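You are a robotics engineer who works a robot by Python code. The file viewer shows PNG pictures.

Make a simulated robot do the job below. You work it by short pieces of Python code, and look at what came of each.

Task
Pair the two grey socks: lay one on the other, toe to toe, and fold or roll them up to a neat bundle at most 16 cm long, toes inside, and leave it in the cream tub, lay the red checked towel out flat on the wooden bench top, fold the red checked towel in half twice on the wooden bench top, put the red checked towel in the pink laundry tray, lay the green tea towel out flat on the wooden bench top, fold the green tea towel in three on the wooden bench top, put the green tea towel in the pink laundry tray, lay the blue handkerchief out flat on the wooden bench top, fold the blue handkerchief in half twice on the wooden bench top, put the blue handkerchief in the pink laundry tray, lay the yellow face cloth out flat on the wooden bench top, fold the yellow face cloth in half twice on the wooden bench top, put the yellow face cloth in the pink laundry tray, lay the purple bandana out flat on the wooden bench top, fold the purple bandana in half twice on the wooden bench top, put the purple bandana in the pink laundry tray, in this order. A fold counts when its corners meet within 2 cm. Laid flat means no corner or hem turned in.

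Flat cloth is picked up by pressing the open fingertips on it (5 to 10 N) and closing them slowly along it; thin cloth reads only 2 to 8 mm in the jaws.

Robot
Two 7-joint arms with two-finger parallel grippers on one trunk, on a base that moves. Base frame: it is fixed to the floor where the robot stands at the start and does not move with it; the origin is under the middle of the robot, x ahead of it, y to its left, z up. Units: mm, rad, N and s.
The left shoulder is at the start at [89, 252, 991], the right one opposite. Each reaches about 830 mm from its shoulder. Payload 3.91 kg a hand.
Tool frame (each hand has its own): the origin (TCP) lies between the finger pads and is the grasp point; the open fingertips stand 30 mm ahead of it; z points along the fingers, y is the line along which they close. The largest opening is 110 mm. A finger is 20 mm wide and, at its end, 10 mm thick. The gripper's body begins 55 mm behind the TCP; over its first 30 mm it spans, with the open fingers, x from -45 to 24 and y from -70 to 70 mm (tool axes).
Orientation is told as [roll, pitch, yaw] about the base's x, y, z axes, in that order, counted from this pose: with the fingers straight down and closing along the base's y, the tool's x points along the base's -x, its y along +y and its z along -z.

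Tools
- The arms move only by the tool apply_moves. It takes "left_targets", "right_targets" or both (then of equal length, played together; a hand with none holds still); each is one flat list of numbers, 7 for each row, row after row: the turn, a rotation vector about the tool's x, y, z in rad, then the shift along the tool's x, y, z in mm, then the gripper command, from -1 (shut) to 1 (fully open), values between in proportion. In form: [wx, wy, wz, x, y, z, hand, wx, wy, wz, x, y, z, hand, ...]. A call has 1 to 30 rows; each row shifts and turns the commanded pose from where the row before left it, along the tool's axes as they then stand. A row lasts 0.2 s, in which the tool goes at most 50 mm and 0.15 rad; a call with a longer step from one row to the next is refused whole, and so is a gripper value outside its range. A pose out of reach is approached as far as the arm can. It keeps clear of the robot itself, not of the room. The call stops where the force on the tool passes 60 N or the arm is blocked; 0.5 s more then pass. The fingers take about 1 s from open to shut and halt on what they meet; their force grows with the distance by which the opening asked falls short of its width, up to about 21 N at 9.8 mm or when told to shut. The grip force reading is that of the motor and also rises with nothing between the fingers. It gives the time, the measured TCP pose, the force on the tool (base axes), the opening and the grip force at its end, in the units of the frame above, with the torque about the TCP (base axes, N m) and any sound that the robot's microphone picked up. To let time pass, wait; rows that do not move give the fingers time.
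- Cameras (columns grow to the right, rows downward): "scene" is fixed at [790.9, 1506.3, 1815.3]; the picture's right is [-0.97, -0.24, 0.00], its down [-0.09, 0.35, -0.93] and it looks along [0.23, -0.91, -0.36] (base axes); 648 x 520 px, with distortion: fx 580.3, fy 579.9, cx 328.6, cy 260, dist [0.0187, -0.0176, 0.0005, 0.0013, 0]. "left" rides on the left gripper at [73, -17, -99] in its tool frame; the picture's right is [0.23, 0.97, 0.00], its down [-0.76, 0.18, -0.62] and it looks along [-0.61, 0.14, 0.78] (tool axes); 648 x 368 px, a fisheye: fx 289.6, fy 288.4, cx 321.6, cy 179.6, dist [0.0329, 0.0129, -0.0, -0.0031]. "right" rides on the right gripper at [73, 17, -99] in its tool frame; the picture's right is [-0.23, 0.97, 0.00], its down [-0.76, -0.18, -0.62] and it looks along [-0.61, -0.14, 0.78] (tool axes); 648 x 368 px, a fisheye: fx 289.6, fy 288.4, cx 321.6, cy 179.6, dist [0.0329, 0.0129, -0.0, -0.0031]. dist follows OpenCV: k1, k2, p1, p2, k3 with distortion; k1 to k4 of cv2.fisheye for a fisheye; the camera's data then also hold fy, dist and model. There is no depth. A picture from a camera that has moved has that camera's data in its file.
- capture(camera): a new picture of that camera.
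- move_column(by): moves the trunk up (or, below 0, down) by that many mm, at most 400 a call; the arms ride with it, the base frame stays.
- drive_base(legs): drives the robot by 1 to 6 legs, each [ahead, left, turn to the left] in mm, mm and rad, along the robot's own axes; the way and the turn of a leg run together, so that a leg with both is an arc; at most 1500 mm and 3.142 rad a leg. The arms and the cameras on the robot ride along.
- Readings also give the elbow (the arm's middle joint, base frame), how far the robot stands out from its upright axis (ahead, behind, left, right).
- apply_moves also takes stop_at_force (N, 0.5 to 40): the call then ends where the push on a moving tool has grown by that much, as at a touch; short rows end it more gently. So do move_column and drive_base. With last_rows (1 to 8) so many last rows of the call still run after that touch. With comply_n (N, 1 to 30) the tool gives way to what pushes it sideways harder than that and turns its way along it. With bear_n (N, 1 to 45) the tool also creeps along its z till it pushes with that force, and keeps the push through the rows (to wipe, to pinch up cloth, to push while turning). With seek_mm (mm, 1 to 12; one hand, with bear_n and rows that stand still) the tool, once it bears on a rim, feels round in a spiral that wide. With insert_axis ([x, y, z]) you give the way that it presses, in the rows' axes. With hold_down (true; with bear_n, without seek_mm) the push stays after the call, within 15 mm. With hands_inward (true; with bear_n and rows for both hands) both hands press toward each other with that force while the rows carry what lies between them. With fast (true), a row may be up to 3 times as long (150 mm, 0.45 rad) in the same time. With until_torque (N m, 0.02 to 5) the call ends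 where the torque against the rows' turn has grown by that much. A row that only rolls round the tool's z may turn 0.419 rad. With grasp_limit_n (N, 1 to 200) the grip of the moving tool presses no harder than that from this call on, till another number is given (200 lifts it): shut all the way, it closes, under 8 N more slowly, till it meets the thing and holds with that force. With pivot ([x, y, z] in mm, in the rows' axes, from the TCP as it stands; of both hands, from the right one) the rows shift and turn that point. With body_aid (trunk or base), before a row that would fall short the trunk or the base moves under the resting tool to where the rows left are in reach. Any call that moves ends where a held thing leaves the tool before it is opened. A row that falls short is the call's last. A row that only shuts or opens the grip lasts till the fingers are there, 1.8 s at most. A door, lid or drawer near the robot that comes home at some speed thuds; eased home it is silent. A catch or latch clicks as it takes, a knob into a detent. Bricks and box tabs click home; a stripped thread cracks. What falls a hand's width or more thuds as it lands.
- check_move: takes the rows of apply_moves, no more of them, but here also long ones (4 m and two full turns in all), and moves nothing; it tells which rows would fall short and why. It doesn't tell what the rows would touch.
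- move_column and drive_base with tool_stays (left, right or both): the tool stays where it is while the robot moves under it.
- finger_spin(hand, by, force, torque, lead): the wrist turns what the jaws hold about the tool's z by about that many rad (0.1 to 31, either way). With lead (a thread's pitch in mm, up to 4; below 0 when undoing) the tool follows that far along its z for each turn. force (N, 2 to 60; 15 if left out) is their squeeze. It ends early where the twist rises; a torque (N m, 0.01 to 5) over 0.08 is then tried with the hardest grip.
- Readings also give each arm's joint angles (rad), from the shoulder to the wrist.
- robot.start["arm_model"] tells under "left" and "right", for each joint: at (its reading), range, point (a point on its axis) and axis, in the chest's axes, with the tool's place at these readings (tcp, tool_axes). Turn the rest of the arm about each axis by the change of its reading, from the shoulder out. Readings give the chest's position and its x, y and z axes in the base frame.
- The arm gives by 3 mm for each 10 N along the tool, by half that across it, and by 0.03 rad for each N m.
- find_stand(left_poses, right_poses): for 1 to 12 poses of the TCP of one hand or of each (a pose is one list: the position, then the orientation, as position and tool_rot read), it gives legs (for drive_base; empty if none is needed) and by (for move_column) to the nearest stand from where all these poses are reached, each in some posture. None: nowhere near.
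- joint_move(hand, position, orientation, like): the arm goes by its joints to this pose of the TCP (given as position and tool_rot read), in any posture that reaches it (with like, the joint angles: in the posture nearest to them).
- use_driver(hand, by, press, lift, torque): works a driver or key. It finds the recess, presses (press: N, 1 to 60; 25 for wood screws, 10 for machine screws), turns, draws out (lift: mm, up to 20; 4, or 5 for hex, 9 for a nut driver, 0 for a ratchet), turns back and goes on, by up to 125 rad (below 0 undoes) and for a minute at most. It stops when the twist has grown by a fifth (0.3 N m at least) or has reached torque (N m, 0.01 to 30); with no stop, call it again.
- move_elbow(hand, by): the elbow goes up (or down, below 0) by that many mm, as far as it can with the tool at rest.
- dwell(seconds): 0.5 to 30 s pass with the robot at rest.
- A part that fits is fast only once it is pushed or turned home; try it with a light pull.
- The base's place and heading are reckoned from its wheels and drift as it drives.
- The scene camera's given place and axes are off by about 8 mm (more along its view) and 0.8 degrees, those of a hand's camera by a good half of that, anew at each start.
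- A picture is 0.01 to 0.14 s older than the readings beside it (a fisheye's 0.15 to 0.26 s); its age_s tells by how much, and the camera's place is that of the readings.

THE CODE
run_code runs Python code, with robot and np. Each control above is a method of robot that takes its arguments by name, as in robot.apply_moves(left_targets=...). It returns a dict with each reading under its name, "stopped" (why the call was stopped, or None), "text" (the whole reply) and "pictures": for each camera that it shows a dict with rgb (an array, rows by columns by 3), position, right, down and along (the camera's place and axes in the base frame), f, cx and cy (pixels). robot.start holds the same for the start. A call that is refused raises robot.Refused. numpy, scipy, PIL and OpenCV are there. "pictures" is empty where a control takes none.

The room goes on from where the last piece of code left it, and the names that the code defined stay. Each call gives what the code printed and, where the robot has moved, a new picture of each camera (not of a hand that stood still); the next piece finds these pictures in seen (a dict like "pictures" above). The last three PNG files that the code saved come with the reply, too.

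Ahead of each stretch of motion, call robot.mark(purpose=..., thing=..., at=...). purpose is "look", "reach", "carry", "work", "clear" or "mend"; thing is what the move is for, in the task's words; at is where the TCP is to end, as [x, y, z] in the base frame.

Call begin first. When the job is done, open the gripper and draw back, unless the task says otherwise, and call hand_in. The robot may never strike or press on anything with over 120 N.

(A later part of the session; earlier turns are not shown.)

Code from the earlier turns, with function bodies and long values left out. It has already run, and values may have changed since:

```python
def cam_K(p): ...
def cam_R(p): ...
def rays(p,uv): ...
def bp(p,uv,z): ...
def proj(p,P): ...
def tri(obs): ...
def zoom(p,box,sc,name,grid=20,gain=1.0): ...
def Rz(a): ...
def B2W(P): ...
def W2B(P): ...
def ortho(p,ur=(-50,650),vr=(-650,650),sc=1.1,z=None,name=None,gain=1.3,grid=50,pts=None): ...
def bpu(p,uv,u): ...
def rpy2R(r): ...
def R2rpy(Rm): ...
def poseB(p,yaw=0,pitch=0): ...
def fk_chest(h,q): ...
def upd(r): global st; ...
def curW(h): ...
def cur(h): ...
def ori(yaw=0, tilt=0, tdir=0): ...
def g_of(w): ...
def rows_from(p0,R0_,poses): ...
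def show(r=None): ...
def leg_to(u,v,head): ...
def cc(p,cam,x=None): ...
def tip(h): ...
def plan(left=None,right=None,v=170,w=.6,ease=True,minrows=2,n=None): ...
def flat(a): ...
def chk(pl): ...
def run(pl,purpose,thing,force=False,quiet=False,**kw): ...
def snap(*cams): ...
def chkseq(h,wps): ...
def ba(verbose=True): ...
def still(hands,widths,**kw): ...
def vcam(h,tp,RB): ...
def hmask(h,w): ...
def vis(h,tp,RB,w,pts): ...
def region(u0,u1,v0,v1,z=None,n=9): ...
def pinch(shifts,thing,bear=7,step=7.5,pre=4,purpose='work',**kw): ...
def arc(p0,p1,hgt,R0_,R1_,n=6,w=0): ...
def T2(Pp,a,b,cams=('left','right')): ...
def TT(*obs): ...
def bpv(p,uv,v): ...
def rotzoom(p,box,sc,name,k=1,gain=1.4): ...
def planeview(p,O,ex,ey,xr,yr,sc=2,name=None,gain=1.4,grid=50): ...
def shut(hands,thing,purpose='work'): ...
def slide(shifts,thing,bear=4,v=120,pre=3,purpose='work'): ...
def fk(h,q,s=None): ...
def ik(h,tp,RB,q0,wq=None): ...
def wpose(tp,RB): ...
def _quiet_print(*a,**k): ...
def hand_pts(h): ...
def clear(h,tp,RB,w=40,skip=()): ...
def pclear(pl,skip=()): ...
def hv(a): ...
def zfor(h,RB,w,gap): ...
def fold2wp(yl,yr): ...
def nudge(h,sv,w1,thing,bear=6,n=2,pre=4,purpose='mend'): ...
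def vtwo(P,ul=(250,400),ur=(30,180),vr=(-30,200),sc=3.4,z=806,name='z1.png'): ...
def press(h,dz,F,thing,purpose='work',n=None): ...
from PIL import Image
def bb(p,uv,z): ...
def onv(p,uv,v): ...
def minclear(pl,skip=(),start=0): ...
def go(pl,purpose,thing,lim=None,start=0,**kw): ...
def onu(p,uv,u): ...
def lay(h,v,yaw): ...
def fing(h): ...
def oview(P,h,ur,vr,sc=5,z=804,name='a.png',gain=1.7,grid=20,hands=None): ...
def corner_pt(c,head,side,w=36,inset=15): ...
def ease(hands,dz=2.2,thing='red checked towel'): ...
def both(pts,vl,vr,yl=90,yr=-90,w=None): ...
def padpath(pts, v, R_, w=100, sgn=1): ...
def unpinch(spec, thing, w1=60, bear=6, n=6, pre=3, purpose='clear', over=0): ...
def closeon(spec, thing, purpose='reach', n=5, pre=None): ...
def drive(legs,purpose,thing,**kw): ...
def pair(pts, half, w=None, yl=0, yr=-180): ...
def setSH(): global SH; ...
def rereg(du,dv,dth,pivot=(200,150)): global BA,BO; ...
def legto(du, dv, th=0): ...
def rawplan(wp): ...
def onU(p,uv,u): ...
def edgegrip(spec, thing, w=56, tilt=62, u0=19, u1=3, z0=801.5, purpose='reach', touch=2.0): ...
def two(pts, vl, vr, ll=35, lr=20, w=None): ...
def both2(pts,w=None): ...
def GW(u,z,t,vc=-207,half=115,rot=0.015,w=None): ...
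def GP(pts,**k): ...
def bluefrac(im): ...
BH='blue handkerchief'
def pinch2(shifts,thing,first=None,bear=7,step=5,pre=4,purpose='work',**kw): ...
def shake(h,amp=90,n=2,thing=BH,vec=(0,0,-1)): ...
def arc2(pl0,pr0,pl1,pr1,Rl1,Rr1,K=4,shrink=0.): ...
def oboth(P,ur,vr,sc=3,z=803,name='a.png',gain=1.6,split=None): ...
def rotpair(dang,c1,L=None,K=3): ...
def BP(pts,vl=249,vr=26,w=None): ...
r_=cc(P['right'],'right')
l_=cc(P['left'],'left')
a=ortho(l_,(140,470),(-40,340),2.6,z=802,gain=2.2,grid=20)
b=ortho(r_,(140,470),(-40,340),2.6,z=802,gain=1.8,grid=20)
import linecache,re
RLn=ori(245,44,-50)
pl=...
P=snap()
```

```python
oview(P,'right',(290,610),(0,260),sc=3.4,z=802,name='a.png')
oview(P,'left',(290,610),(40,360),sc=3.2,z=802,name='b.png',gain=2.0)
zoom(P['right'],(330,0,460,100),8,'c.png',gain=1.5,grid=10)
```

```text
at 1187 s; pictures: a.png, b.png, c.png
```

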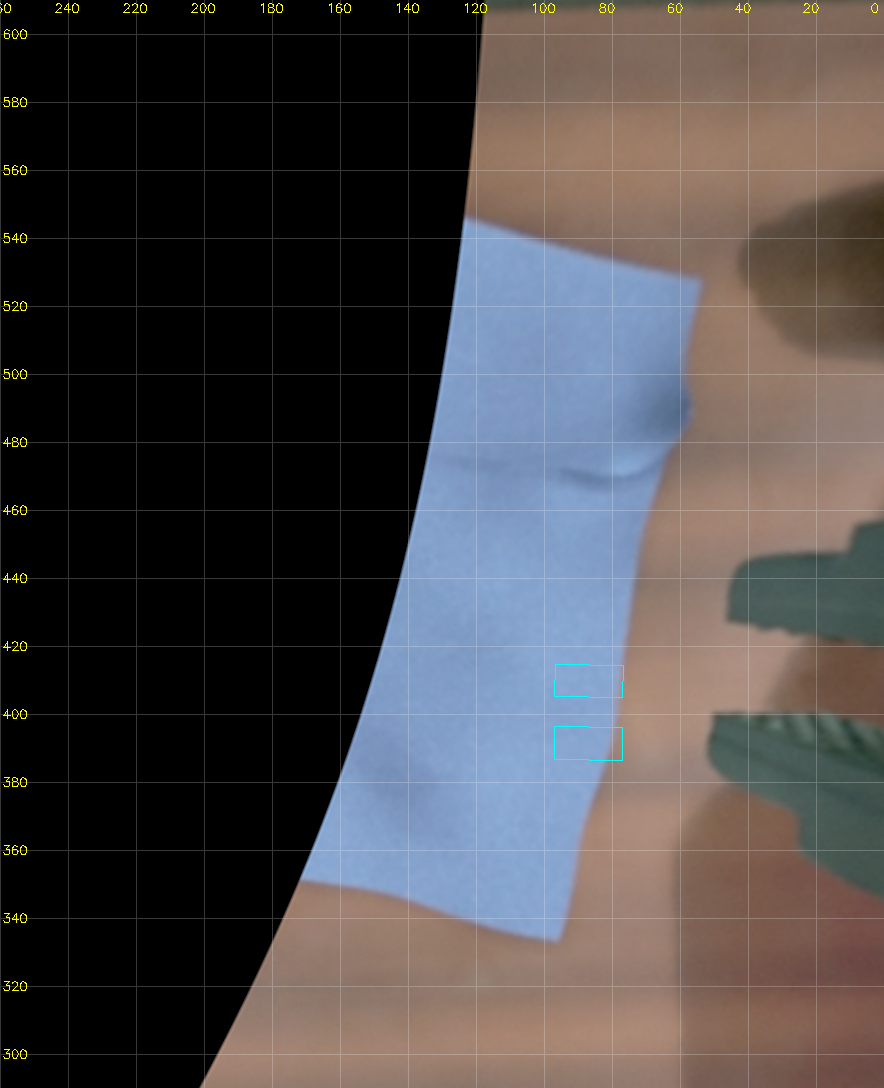

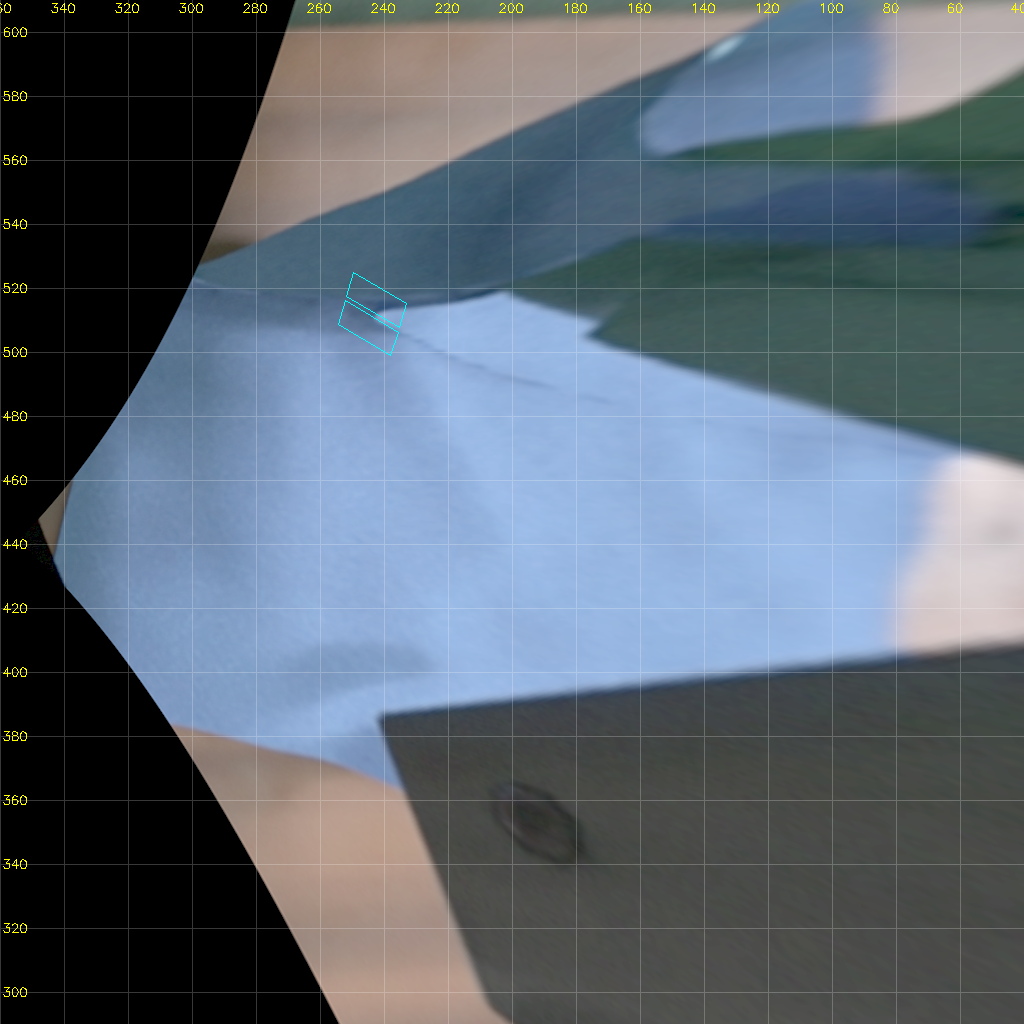

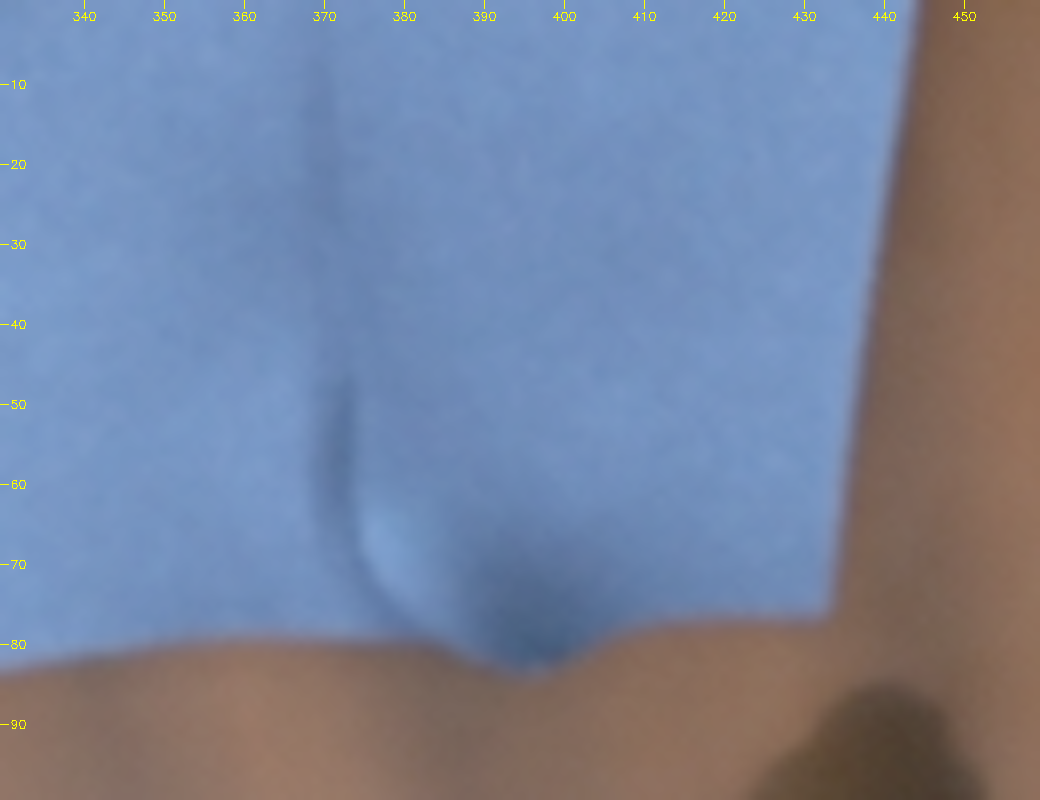

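```python
R_=ori(-100,0,0)
pl=plan(right=[((372,120,840),ori(-98,2,0),0),((368,122,806),R_,0)],v=140,w=.7);print(chk(pl))
go(pl,'mend',BH)
slide({'right':(-112,-34,0)},BH,bear=4,v=90,pre=3,purpose='mend')
P=snap()
oview(P,'right',(180,540),(-40,260),sc=3.0,z=802,name='a.png')
zoom(P['left'],(0,0,648,260),2,'b.png',gain=1.8,grid=20)
zoom(P['scene'],(200,300,370,460),6,'c.png',gain=1.6,grid=10)
```

```text
every row is in reach
{'r.reach': 606, 'r.ftip': 5.0}
rows 6
t 1188.9 stopped: None
left: tcp[498.2 259.4 860.5] tip[511.9 243.8 838.8] z[ 0.46 -0.52 -0.72] y[ 0.74 -0.22  0.63] w=1.9 gf=20.9 F=[-1.0, -0.1, -0.2] q=[ 2.15  0.28 -1.4   0.78 -1.4   0.94  1.53] el=[127. 472. 984.]
right: tcp[367.7 122.9 834.2] tip[367.6 123.1 804.2] z[-0.  0. -1.] y[ 0.99 -0.17 -0.  ] w=0.0 gf=16.4 F=[0.7, -0.1, 0.1] q=[ 2.26  0.06 -1.57  0.89 -1.52  1.61 -0.56] el=[ 144.  -87. 1012.]
t 1191.6 stopped: None
left: tcp[499.2 259.1 859.9] tip[512.7 243.4 838.2] z[ 0.45 -0.52 -0.72] y[ 0.75 -0.22  0.63] w=1.9 gf=20.9 F=[-2.8, -0.8, 0.0] q=[ 2.14  0.28 -1.4   0.78 -1.39  0.94  1.52] el=[128. 470. 979.]
right: tcp[255.7  89.  831.9] tip[255.9  89.2 801.9] z[ 0.    0.01 -1.  ] y[ 0.99 -0.17  0.  ] w=0.0 gf=16.5 F=[2.8, 0.7, 3.5] q=[ 2.25  0.39 -1.56  1.61 -1.52  1.59 -0.16] el=[ 129. -195. 1010.]
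at 1192 s; pictures: scene, right, a.png, b.png, c.png
```

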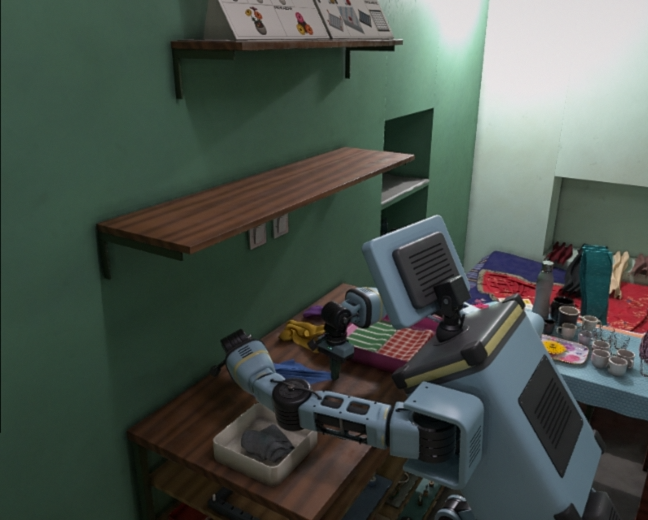

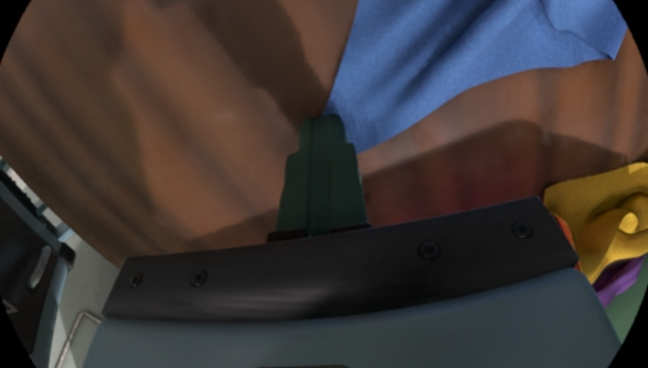

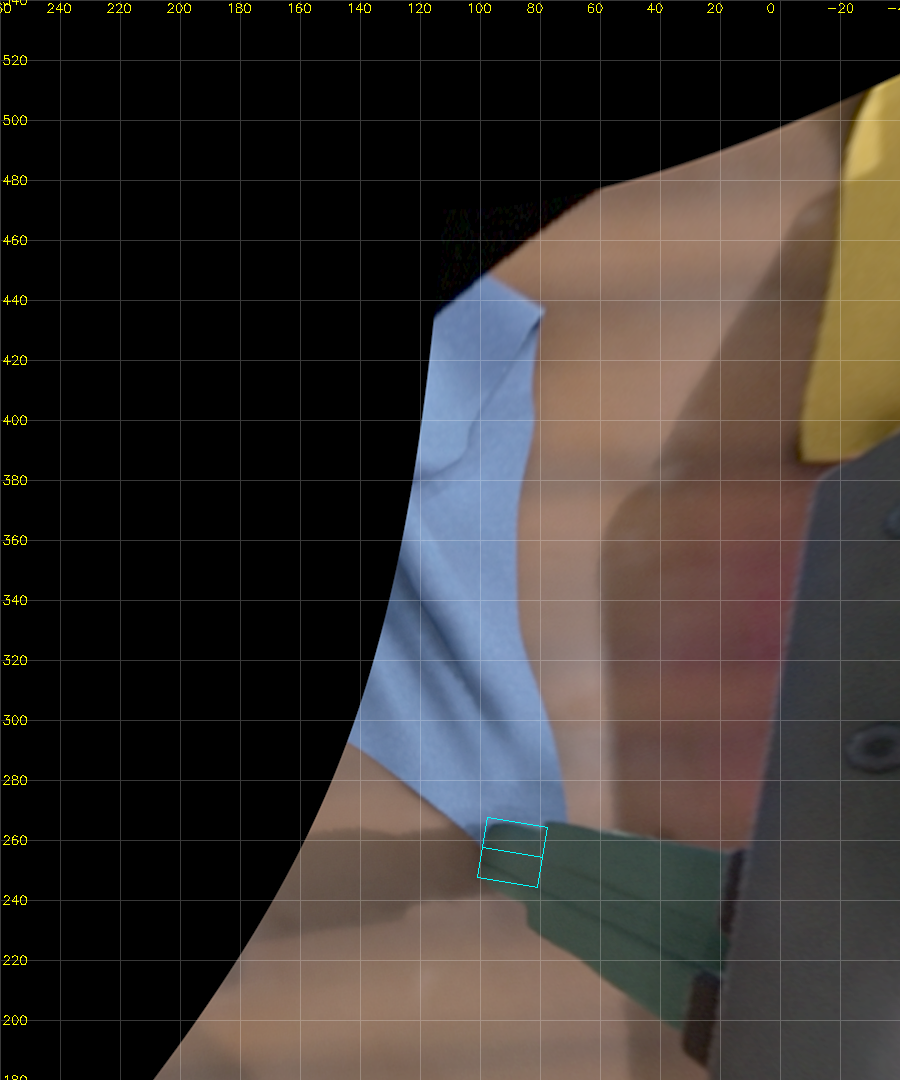

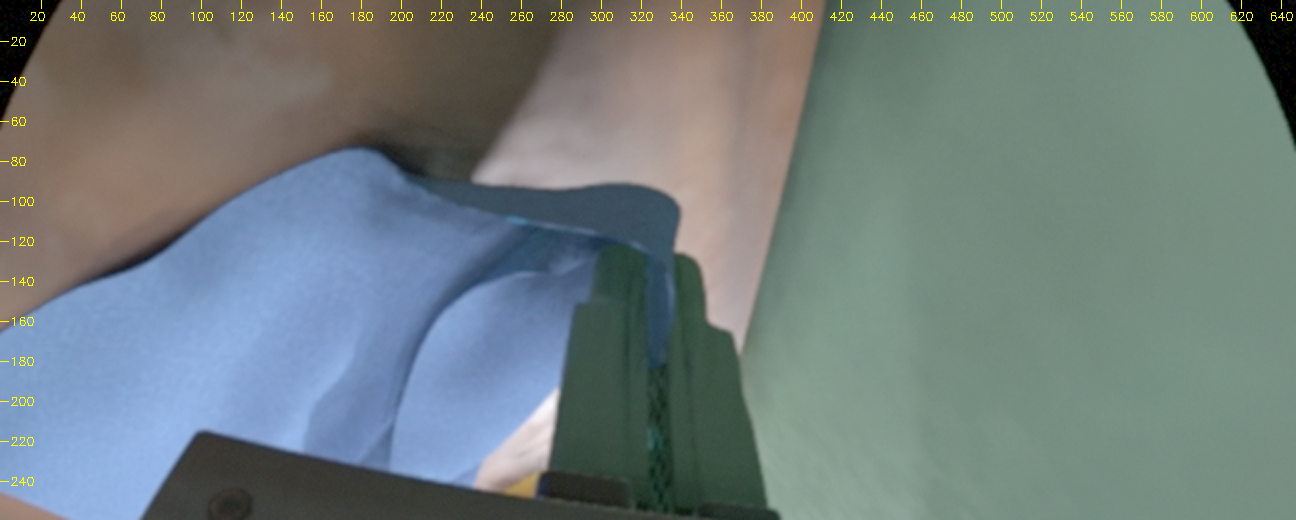

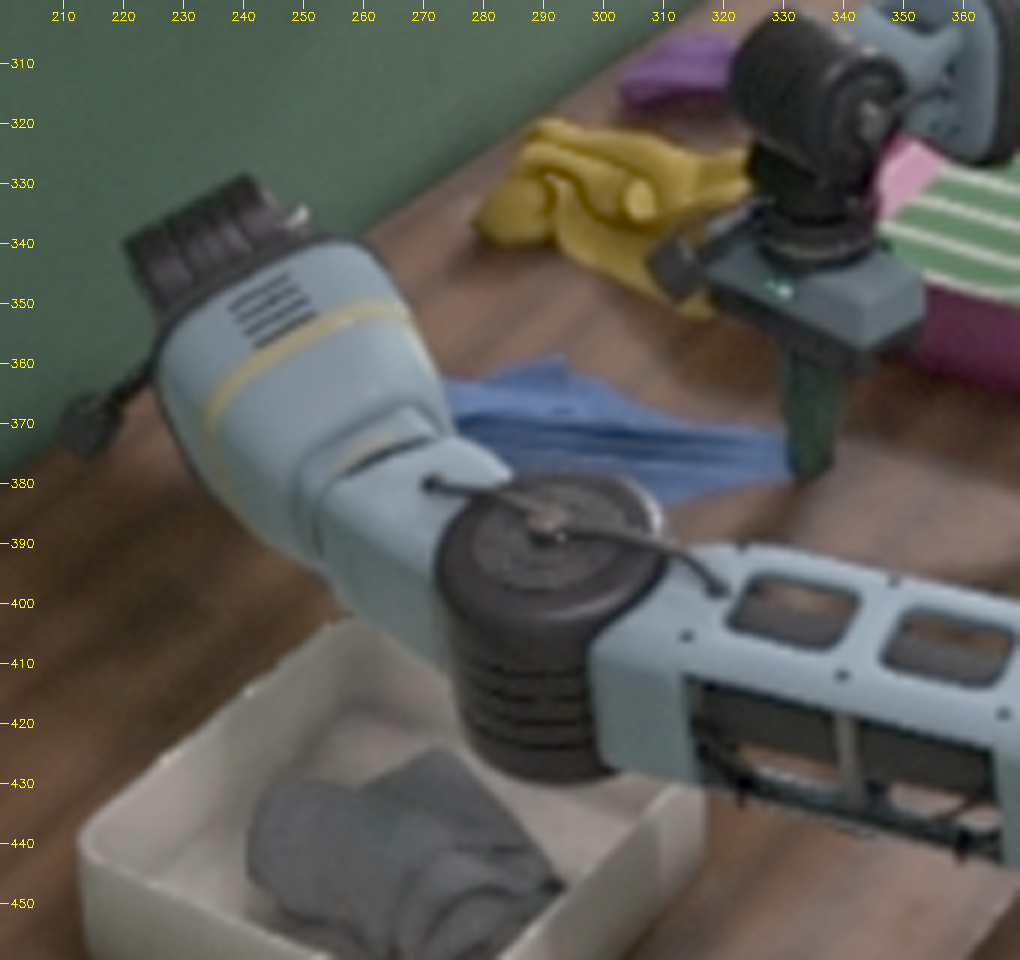

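```python
pl=plan(left=[((511,243,824),RLn,0),((516,247,825),RLn,18),((530,260,829),RLn,32),((512,285,875),ori(240,44,-48),34),((400,205,935),ori(195,36,-10),12)],v=120,w=.7);print(chk(pl))
go(pl,'clear',BH)
P=snap()
oview(P,'left',(180,600),(-20,380),sc=2.6,z=802,name='a.png')
Image.fromarray(P['left']['rgb']).resize((1296,736)).save('b.png')
zoom(P['scene'],(200,300,370,460),6,'c.png',gain=1.6,grid=10)
```

```text
every row is in reach
{'l.reach': 630, 'l.bench': 33, 'l.ftip': 8.4, 'l.wall': 55}
rows 14
t 1194.7 stopped: None
left: tcp[382.5 206.7 958.6] tip[400.  203.7 934.4] z[ 0.59 -0.1  -0.81] y[ 0.18 -0.95  0.25] w=11.9 gf=0.1 F=[-0.5, -0.7, -0.3] q=[ 2.51  0.33 -1.67  1.46 -1.81  1.25  1.45] el=[ 112.  485. 1092.]
right: tcp[254.6  88.9 830.4] tip[254.6  89.1 800.4] z[ 0.    0.01 -1.  ] y[ 0.99 -0.17 -0.  ] w=0.0 gf=16.6 F=[1.6, -0.1, 4.1] q=[ 2.25  0.39 -1.56  1.61 -1.52  1.6  -0.16] el=[ 129. -195. 1010.]
at 1195 s; pictures: scene, left, a.png, b.png, c.png
```

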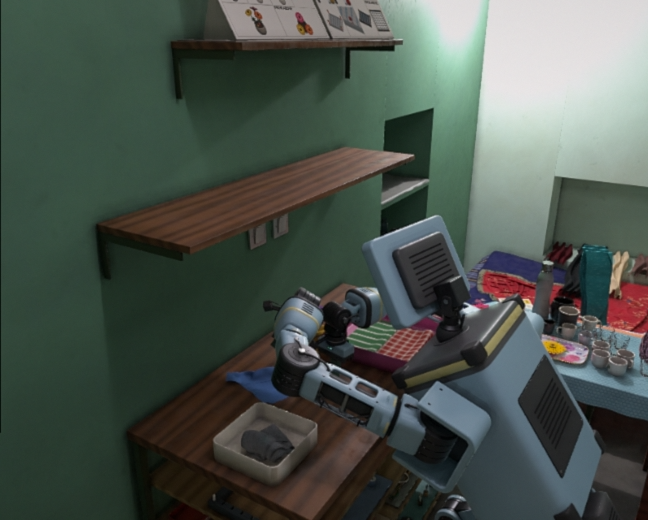

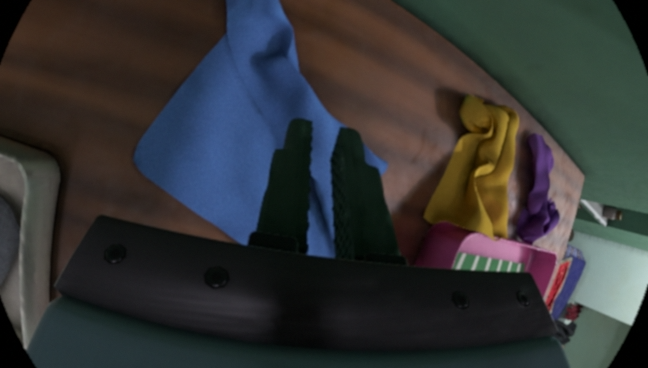

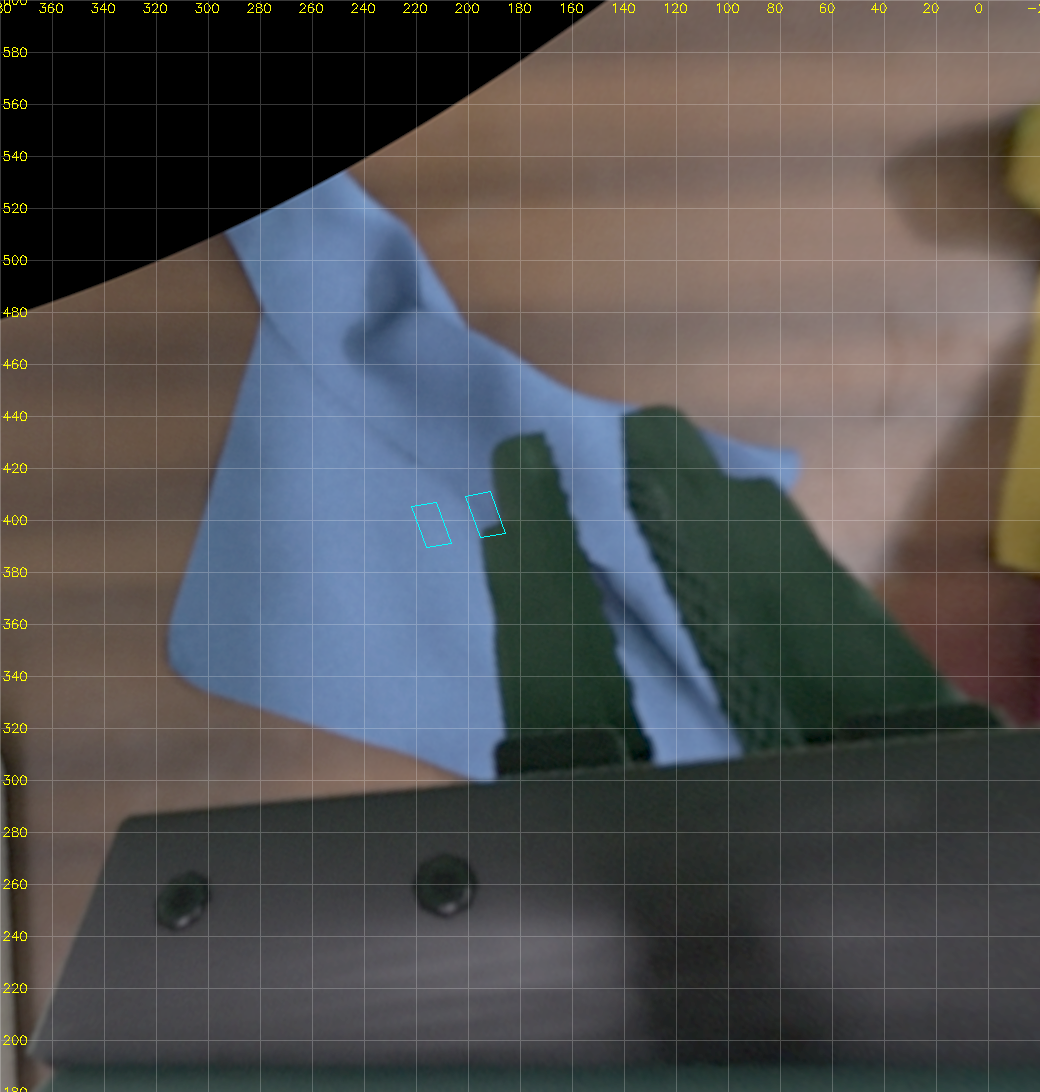

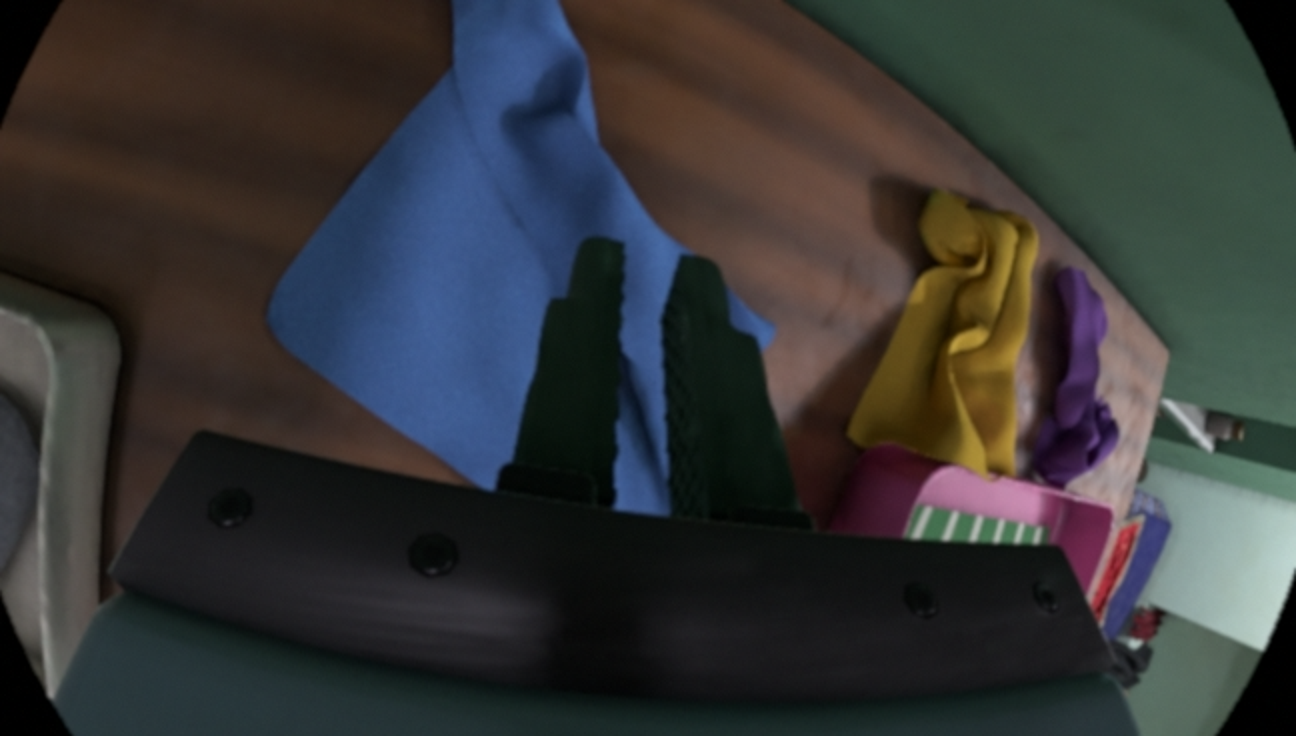

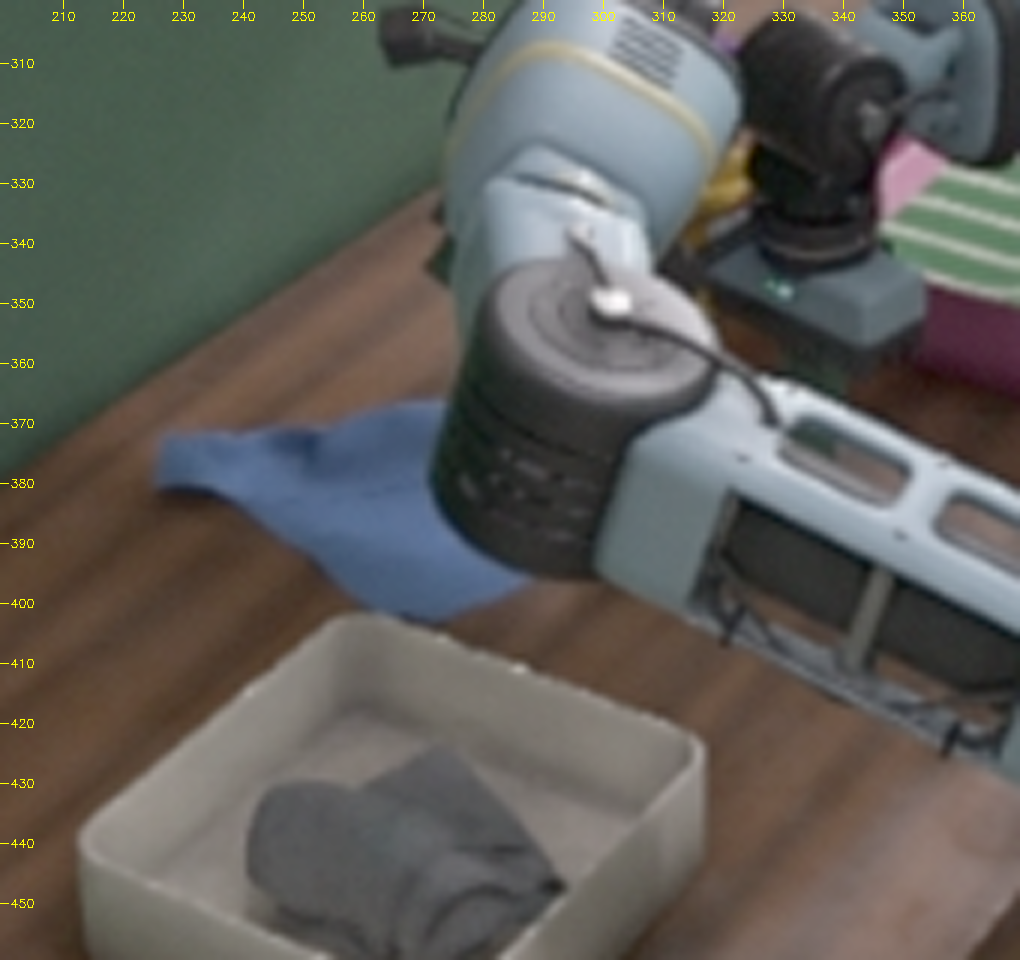

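```python
pl=plan(left=[((392,240,925),ori(135,15,-10),35),((385,275,900),ori(70,0,0),56)],right=[((258,92,850),ori(-102,0,0),15),((290,110,900),ori(-108,0,0),56)],v=120,w=.74);print(chk(pl))
go(pl,'mend',BH,lim=dict(bench=0))
P=snap()
oview(P,'left',(200,580),(120,380),sc=3,z=802,name='a.png')
oview(P,'right',(200,580),(0,260),sc=3,z=802,name='b.png')
```

```text
every row is in reach
{'l.reach': 612, 'r.reach': 543, 'r.ftip': 1.1}
rows 18
t 1199.0 stopped: None
left: tcp[383.1 275.3 930.3] tip[383.1 275.2 900.3] z[-0. -0. -1.] y[-0.94  0.34  0.  ] w=55.0 gf=0.1 F=[0.3, -1.2, 0.0] q=[ 2.42  0.17 -1.59  0.82 -1.42  1.74 -1.28] el=[ 125.  433. 1063.]
right: tcp[292.5 108.7 928.8] tip[292.3 108.6 898.8] z[-0.01 -0.   -1.  ] y[ 0.95 -0.31 -0.  ] w=55.9 gf=0.5 F=[0.3, -0.5, -1.1] q=[ 2.4   0.24 -1.48  1.31 -1.42  1.76 -0.15] el=[ 131. -148. 1058.]
at 1199 s; pictures: scene, right, left, a.png, b.png
```

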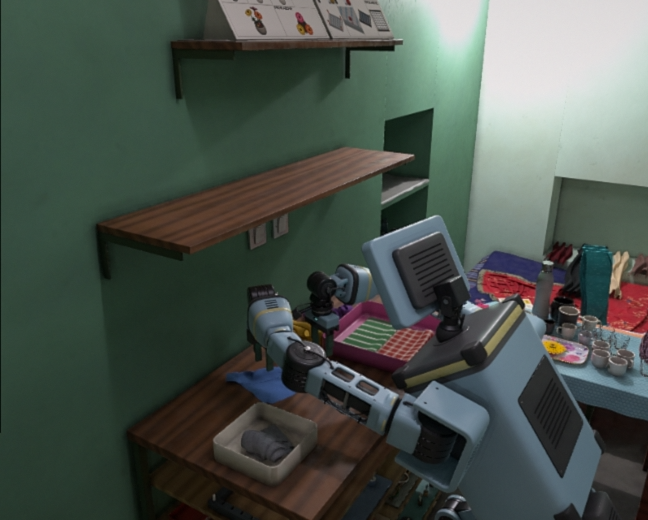

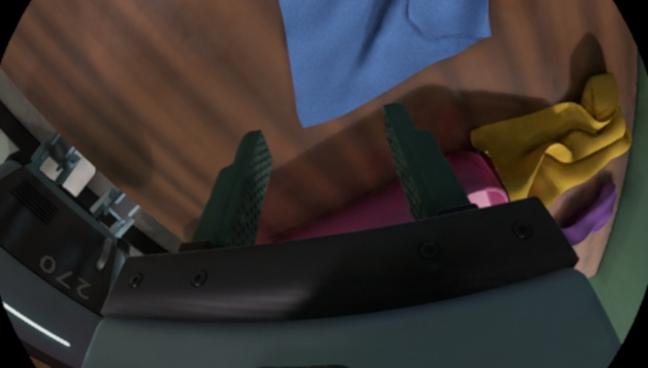

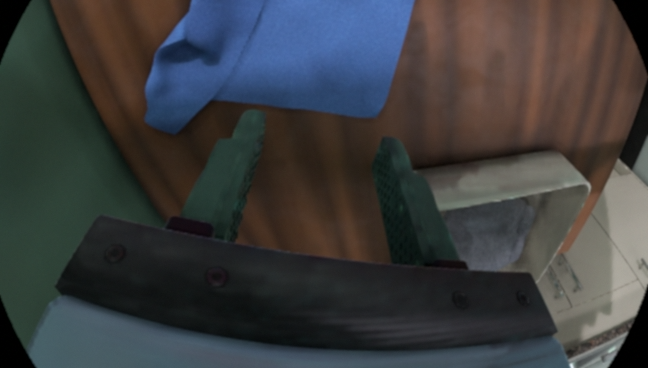

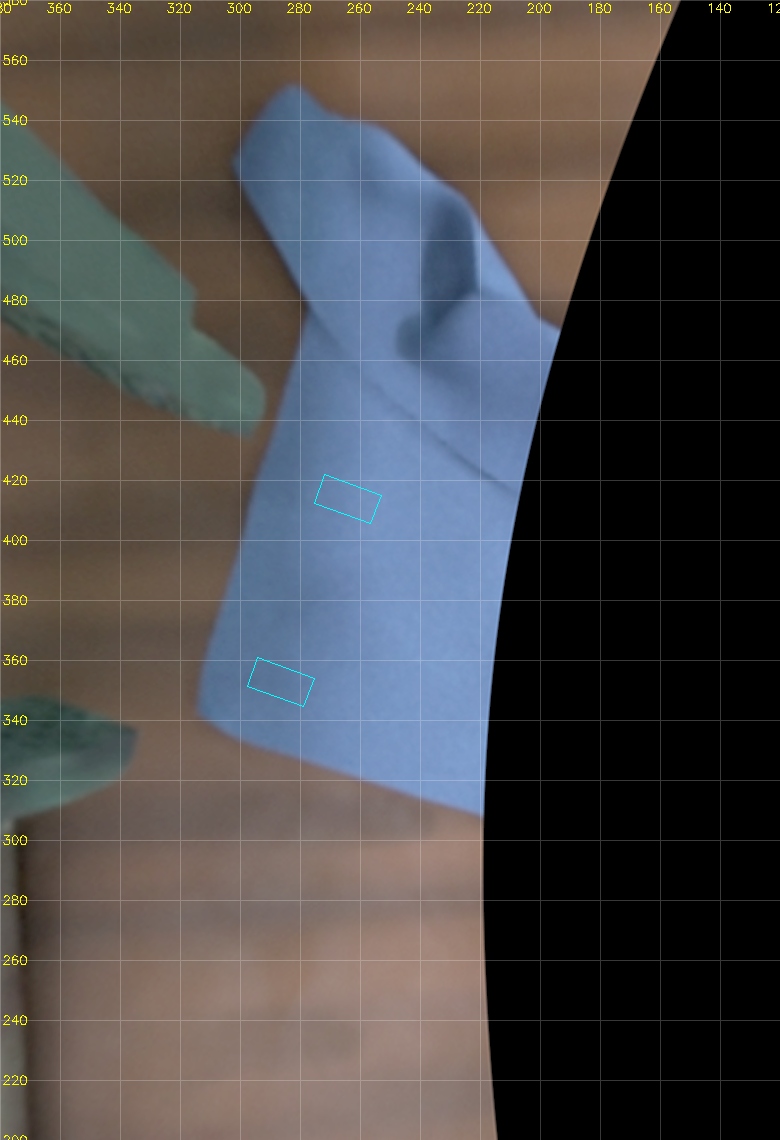

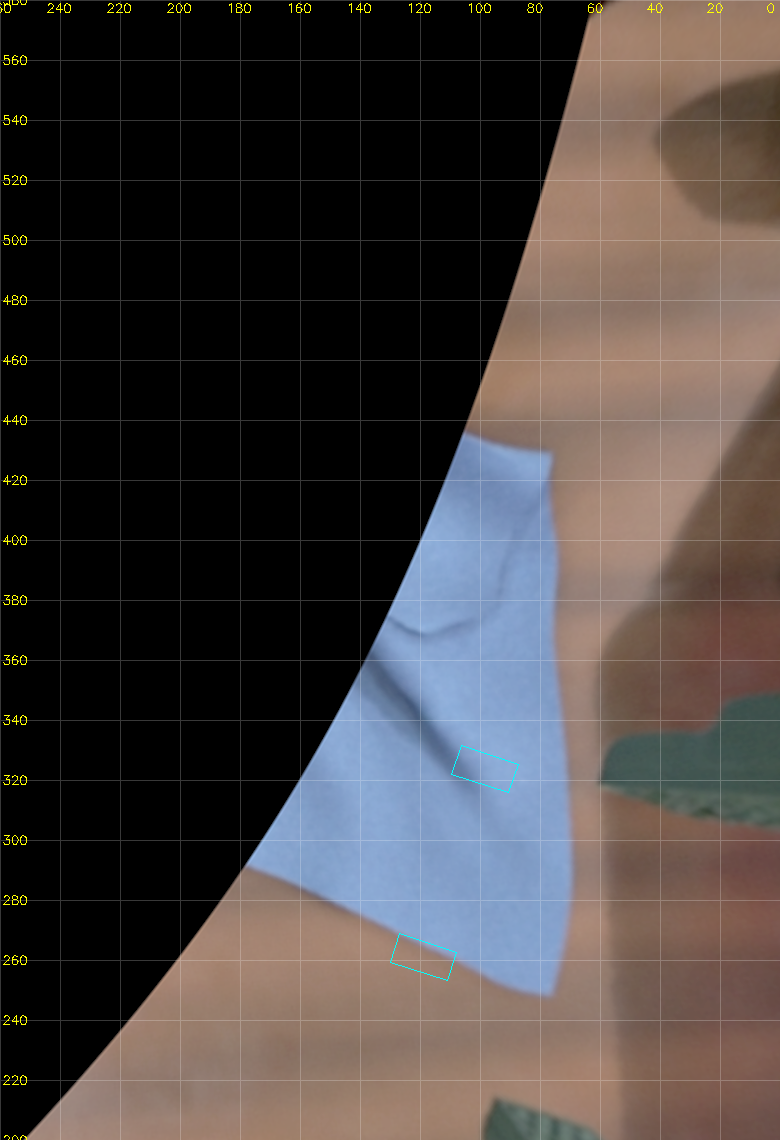

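```python
pl=plan(left=[((369,281,840),ori(74,0,0),50),((368,281,805),ori(74,0,0),50)],right=[((297,94,840),ori(-96,0,0),50),((297,92,805),ori(-95,0,0),50)],v=130,w=.7)
go(pl,'mend',BH)
pinch2({'left':(0,0,0),'right':(0,0,0)},BH,bear=7.5,step=6,pre=5,purpose='mend')
P=snap('left','right')
zoom(P['left'],(200,20,460,220),4,'a.png',gain=1.7);zoom(P['right'],(200,20,460,220),4,'b.png',gain=1.7)
```

```text
{'l.reach': 607, 'l.ftip': 4.0, 'l.tub': 22, 'r.reach': 544, 'r.ftip': 4.0}
rows 6
t 1200.6 stopped: None
left: tcp[367.1 281.6 834.2] tip[367.1 281.6 804.2] z[ 0.  0. -1.] y[-0.96  0.28  0.  ] w=50.4 gf=0.0 F=[-0.5, 0.5, -1.1] q=[ 2.3   0.28 -1.67  1.06 -1.45  1.56 -1.09] el=[ 126.  472. 1024.]
right: tcp[295.3  91.9 832.4] tip[295.4  91.9 802.4] z[ 0.  0. -1.] y[ 1.   -0.09  0.  ] w=50.8 gf=0.1 F=[1.2, 0.5, 0.2] q=[ 2.26  0.31 -1.56  1.41 -1.52  1.6  -0.37] el=[ 133. -171. 1012.]
t 1210.1 stopped: None
left: tcp[367.  282.5 830.4] tip[367.2 282.4 800.4] z[ 0.01 -0.   -1.  ] y[-0.96  0.28 -0.01] w=2.3 gf=19.6 F=[0.1, 0.6, 5.8] q=[ 2.3   0.29 -1.66  1.07 -1.46  1.55 -1.09] el=[ 126.  471. 1025.]
right: tcp[294.7  92.1 830.7] tip[294.8  92.2 800.7] z[ 0.  0. -1.] y[ 1.   -0.09  0.  ] w=2.3 gf=8.6 F=[0.4, -0.6, 9.0] q=[ 2.25  0.31 -1.56  1.41 -1.53  1.6  -0.37] el=[ 136. -168. 1009.]
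at 1210 s; pictures: scene, right, left, a.png, b.png
```

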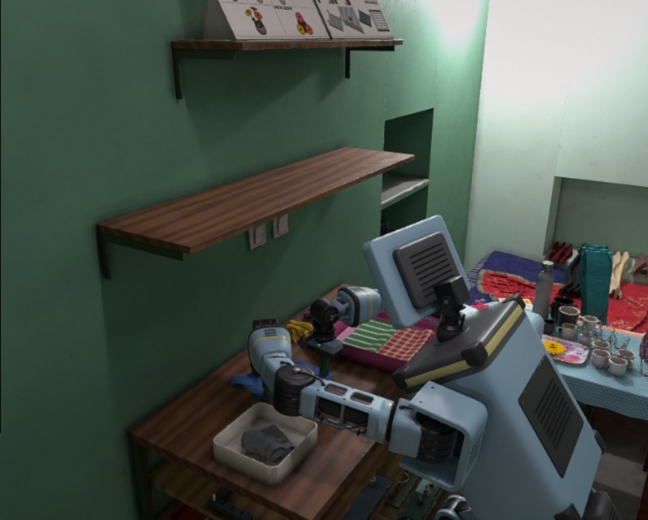

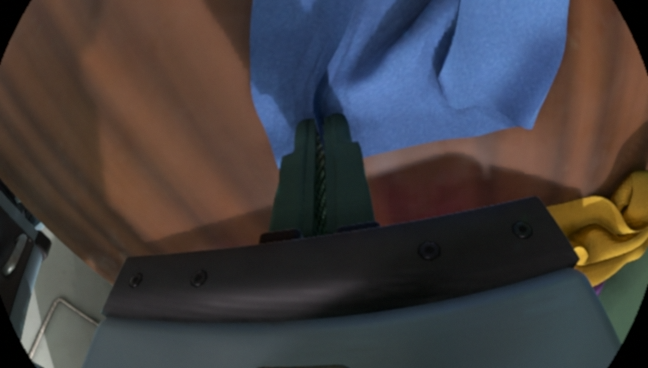

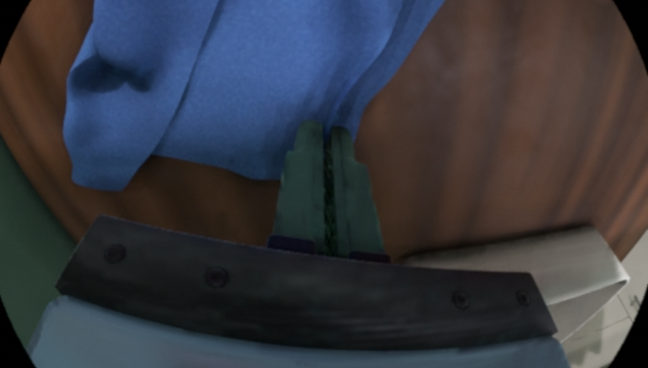

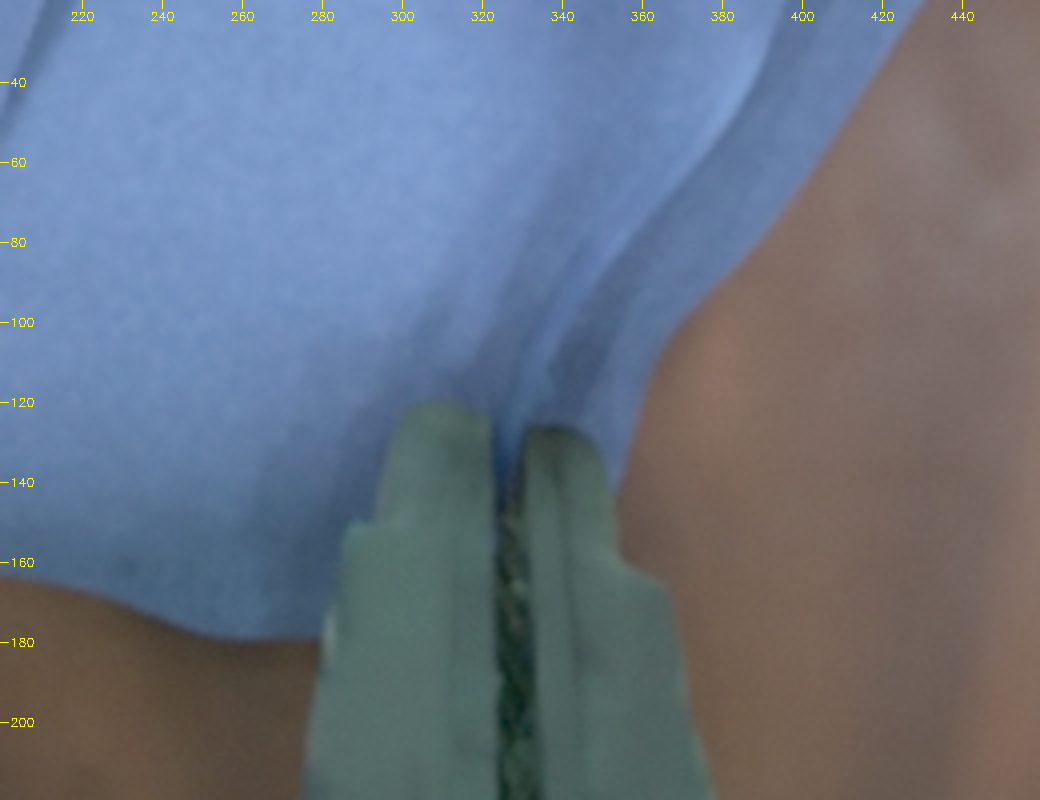

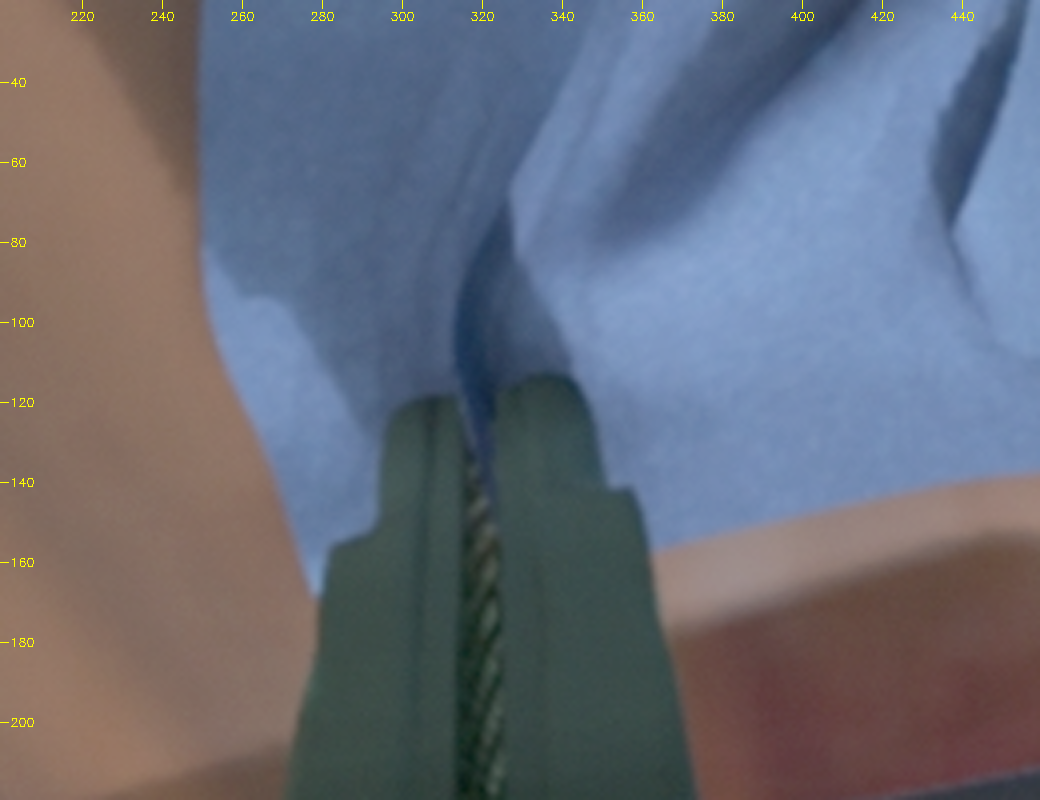

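```python
show()
```

```text
t 1210.1 stopped: None
left: tcp[367.  282.5 830.4] tip[367.2 282.4 800.4] z[ 0.01 -0.   -1.  ] y[-0.96  0.28 -0.01] w=2.3 gf=19.6 F=[0.1, 0.6, 5.8] q=[ 2.3   0.29 -1.66  1.07 -1.46  1.55 -1.09] el=[ 126.  471. 1025.]
right: tcp[294.7  92.1 830.7] tip[294.8  92.2 800.7] z[ 0.  0. -1.] y[ 1.   -0.09  0.  ] w=2.3 gf=8.6 F=[0.4, -0.6, 9.0] q=[ 2.25  0.31 -1.56  1.41 -1.53  1.6  -0.37] el=[ 136. -168. 1009.]
at 1210 s; pictures: none, as the robot has not moved
```

```python
P=snap()
zoom(P['scene'],(200,150,520,400),3,'c.png',gain=1.3)
Image.fromarray(np.vstack([P['left']['rgb'],P['right']['rgb']])).save('b.png')
ortho(cc(P['scene'],'scene'),(-20,620),(-450,450),1.4,name='a.png');
```

```text
at 1210 s; pictures: c.png, b.png, a.png
```

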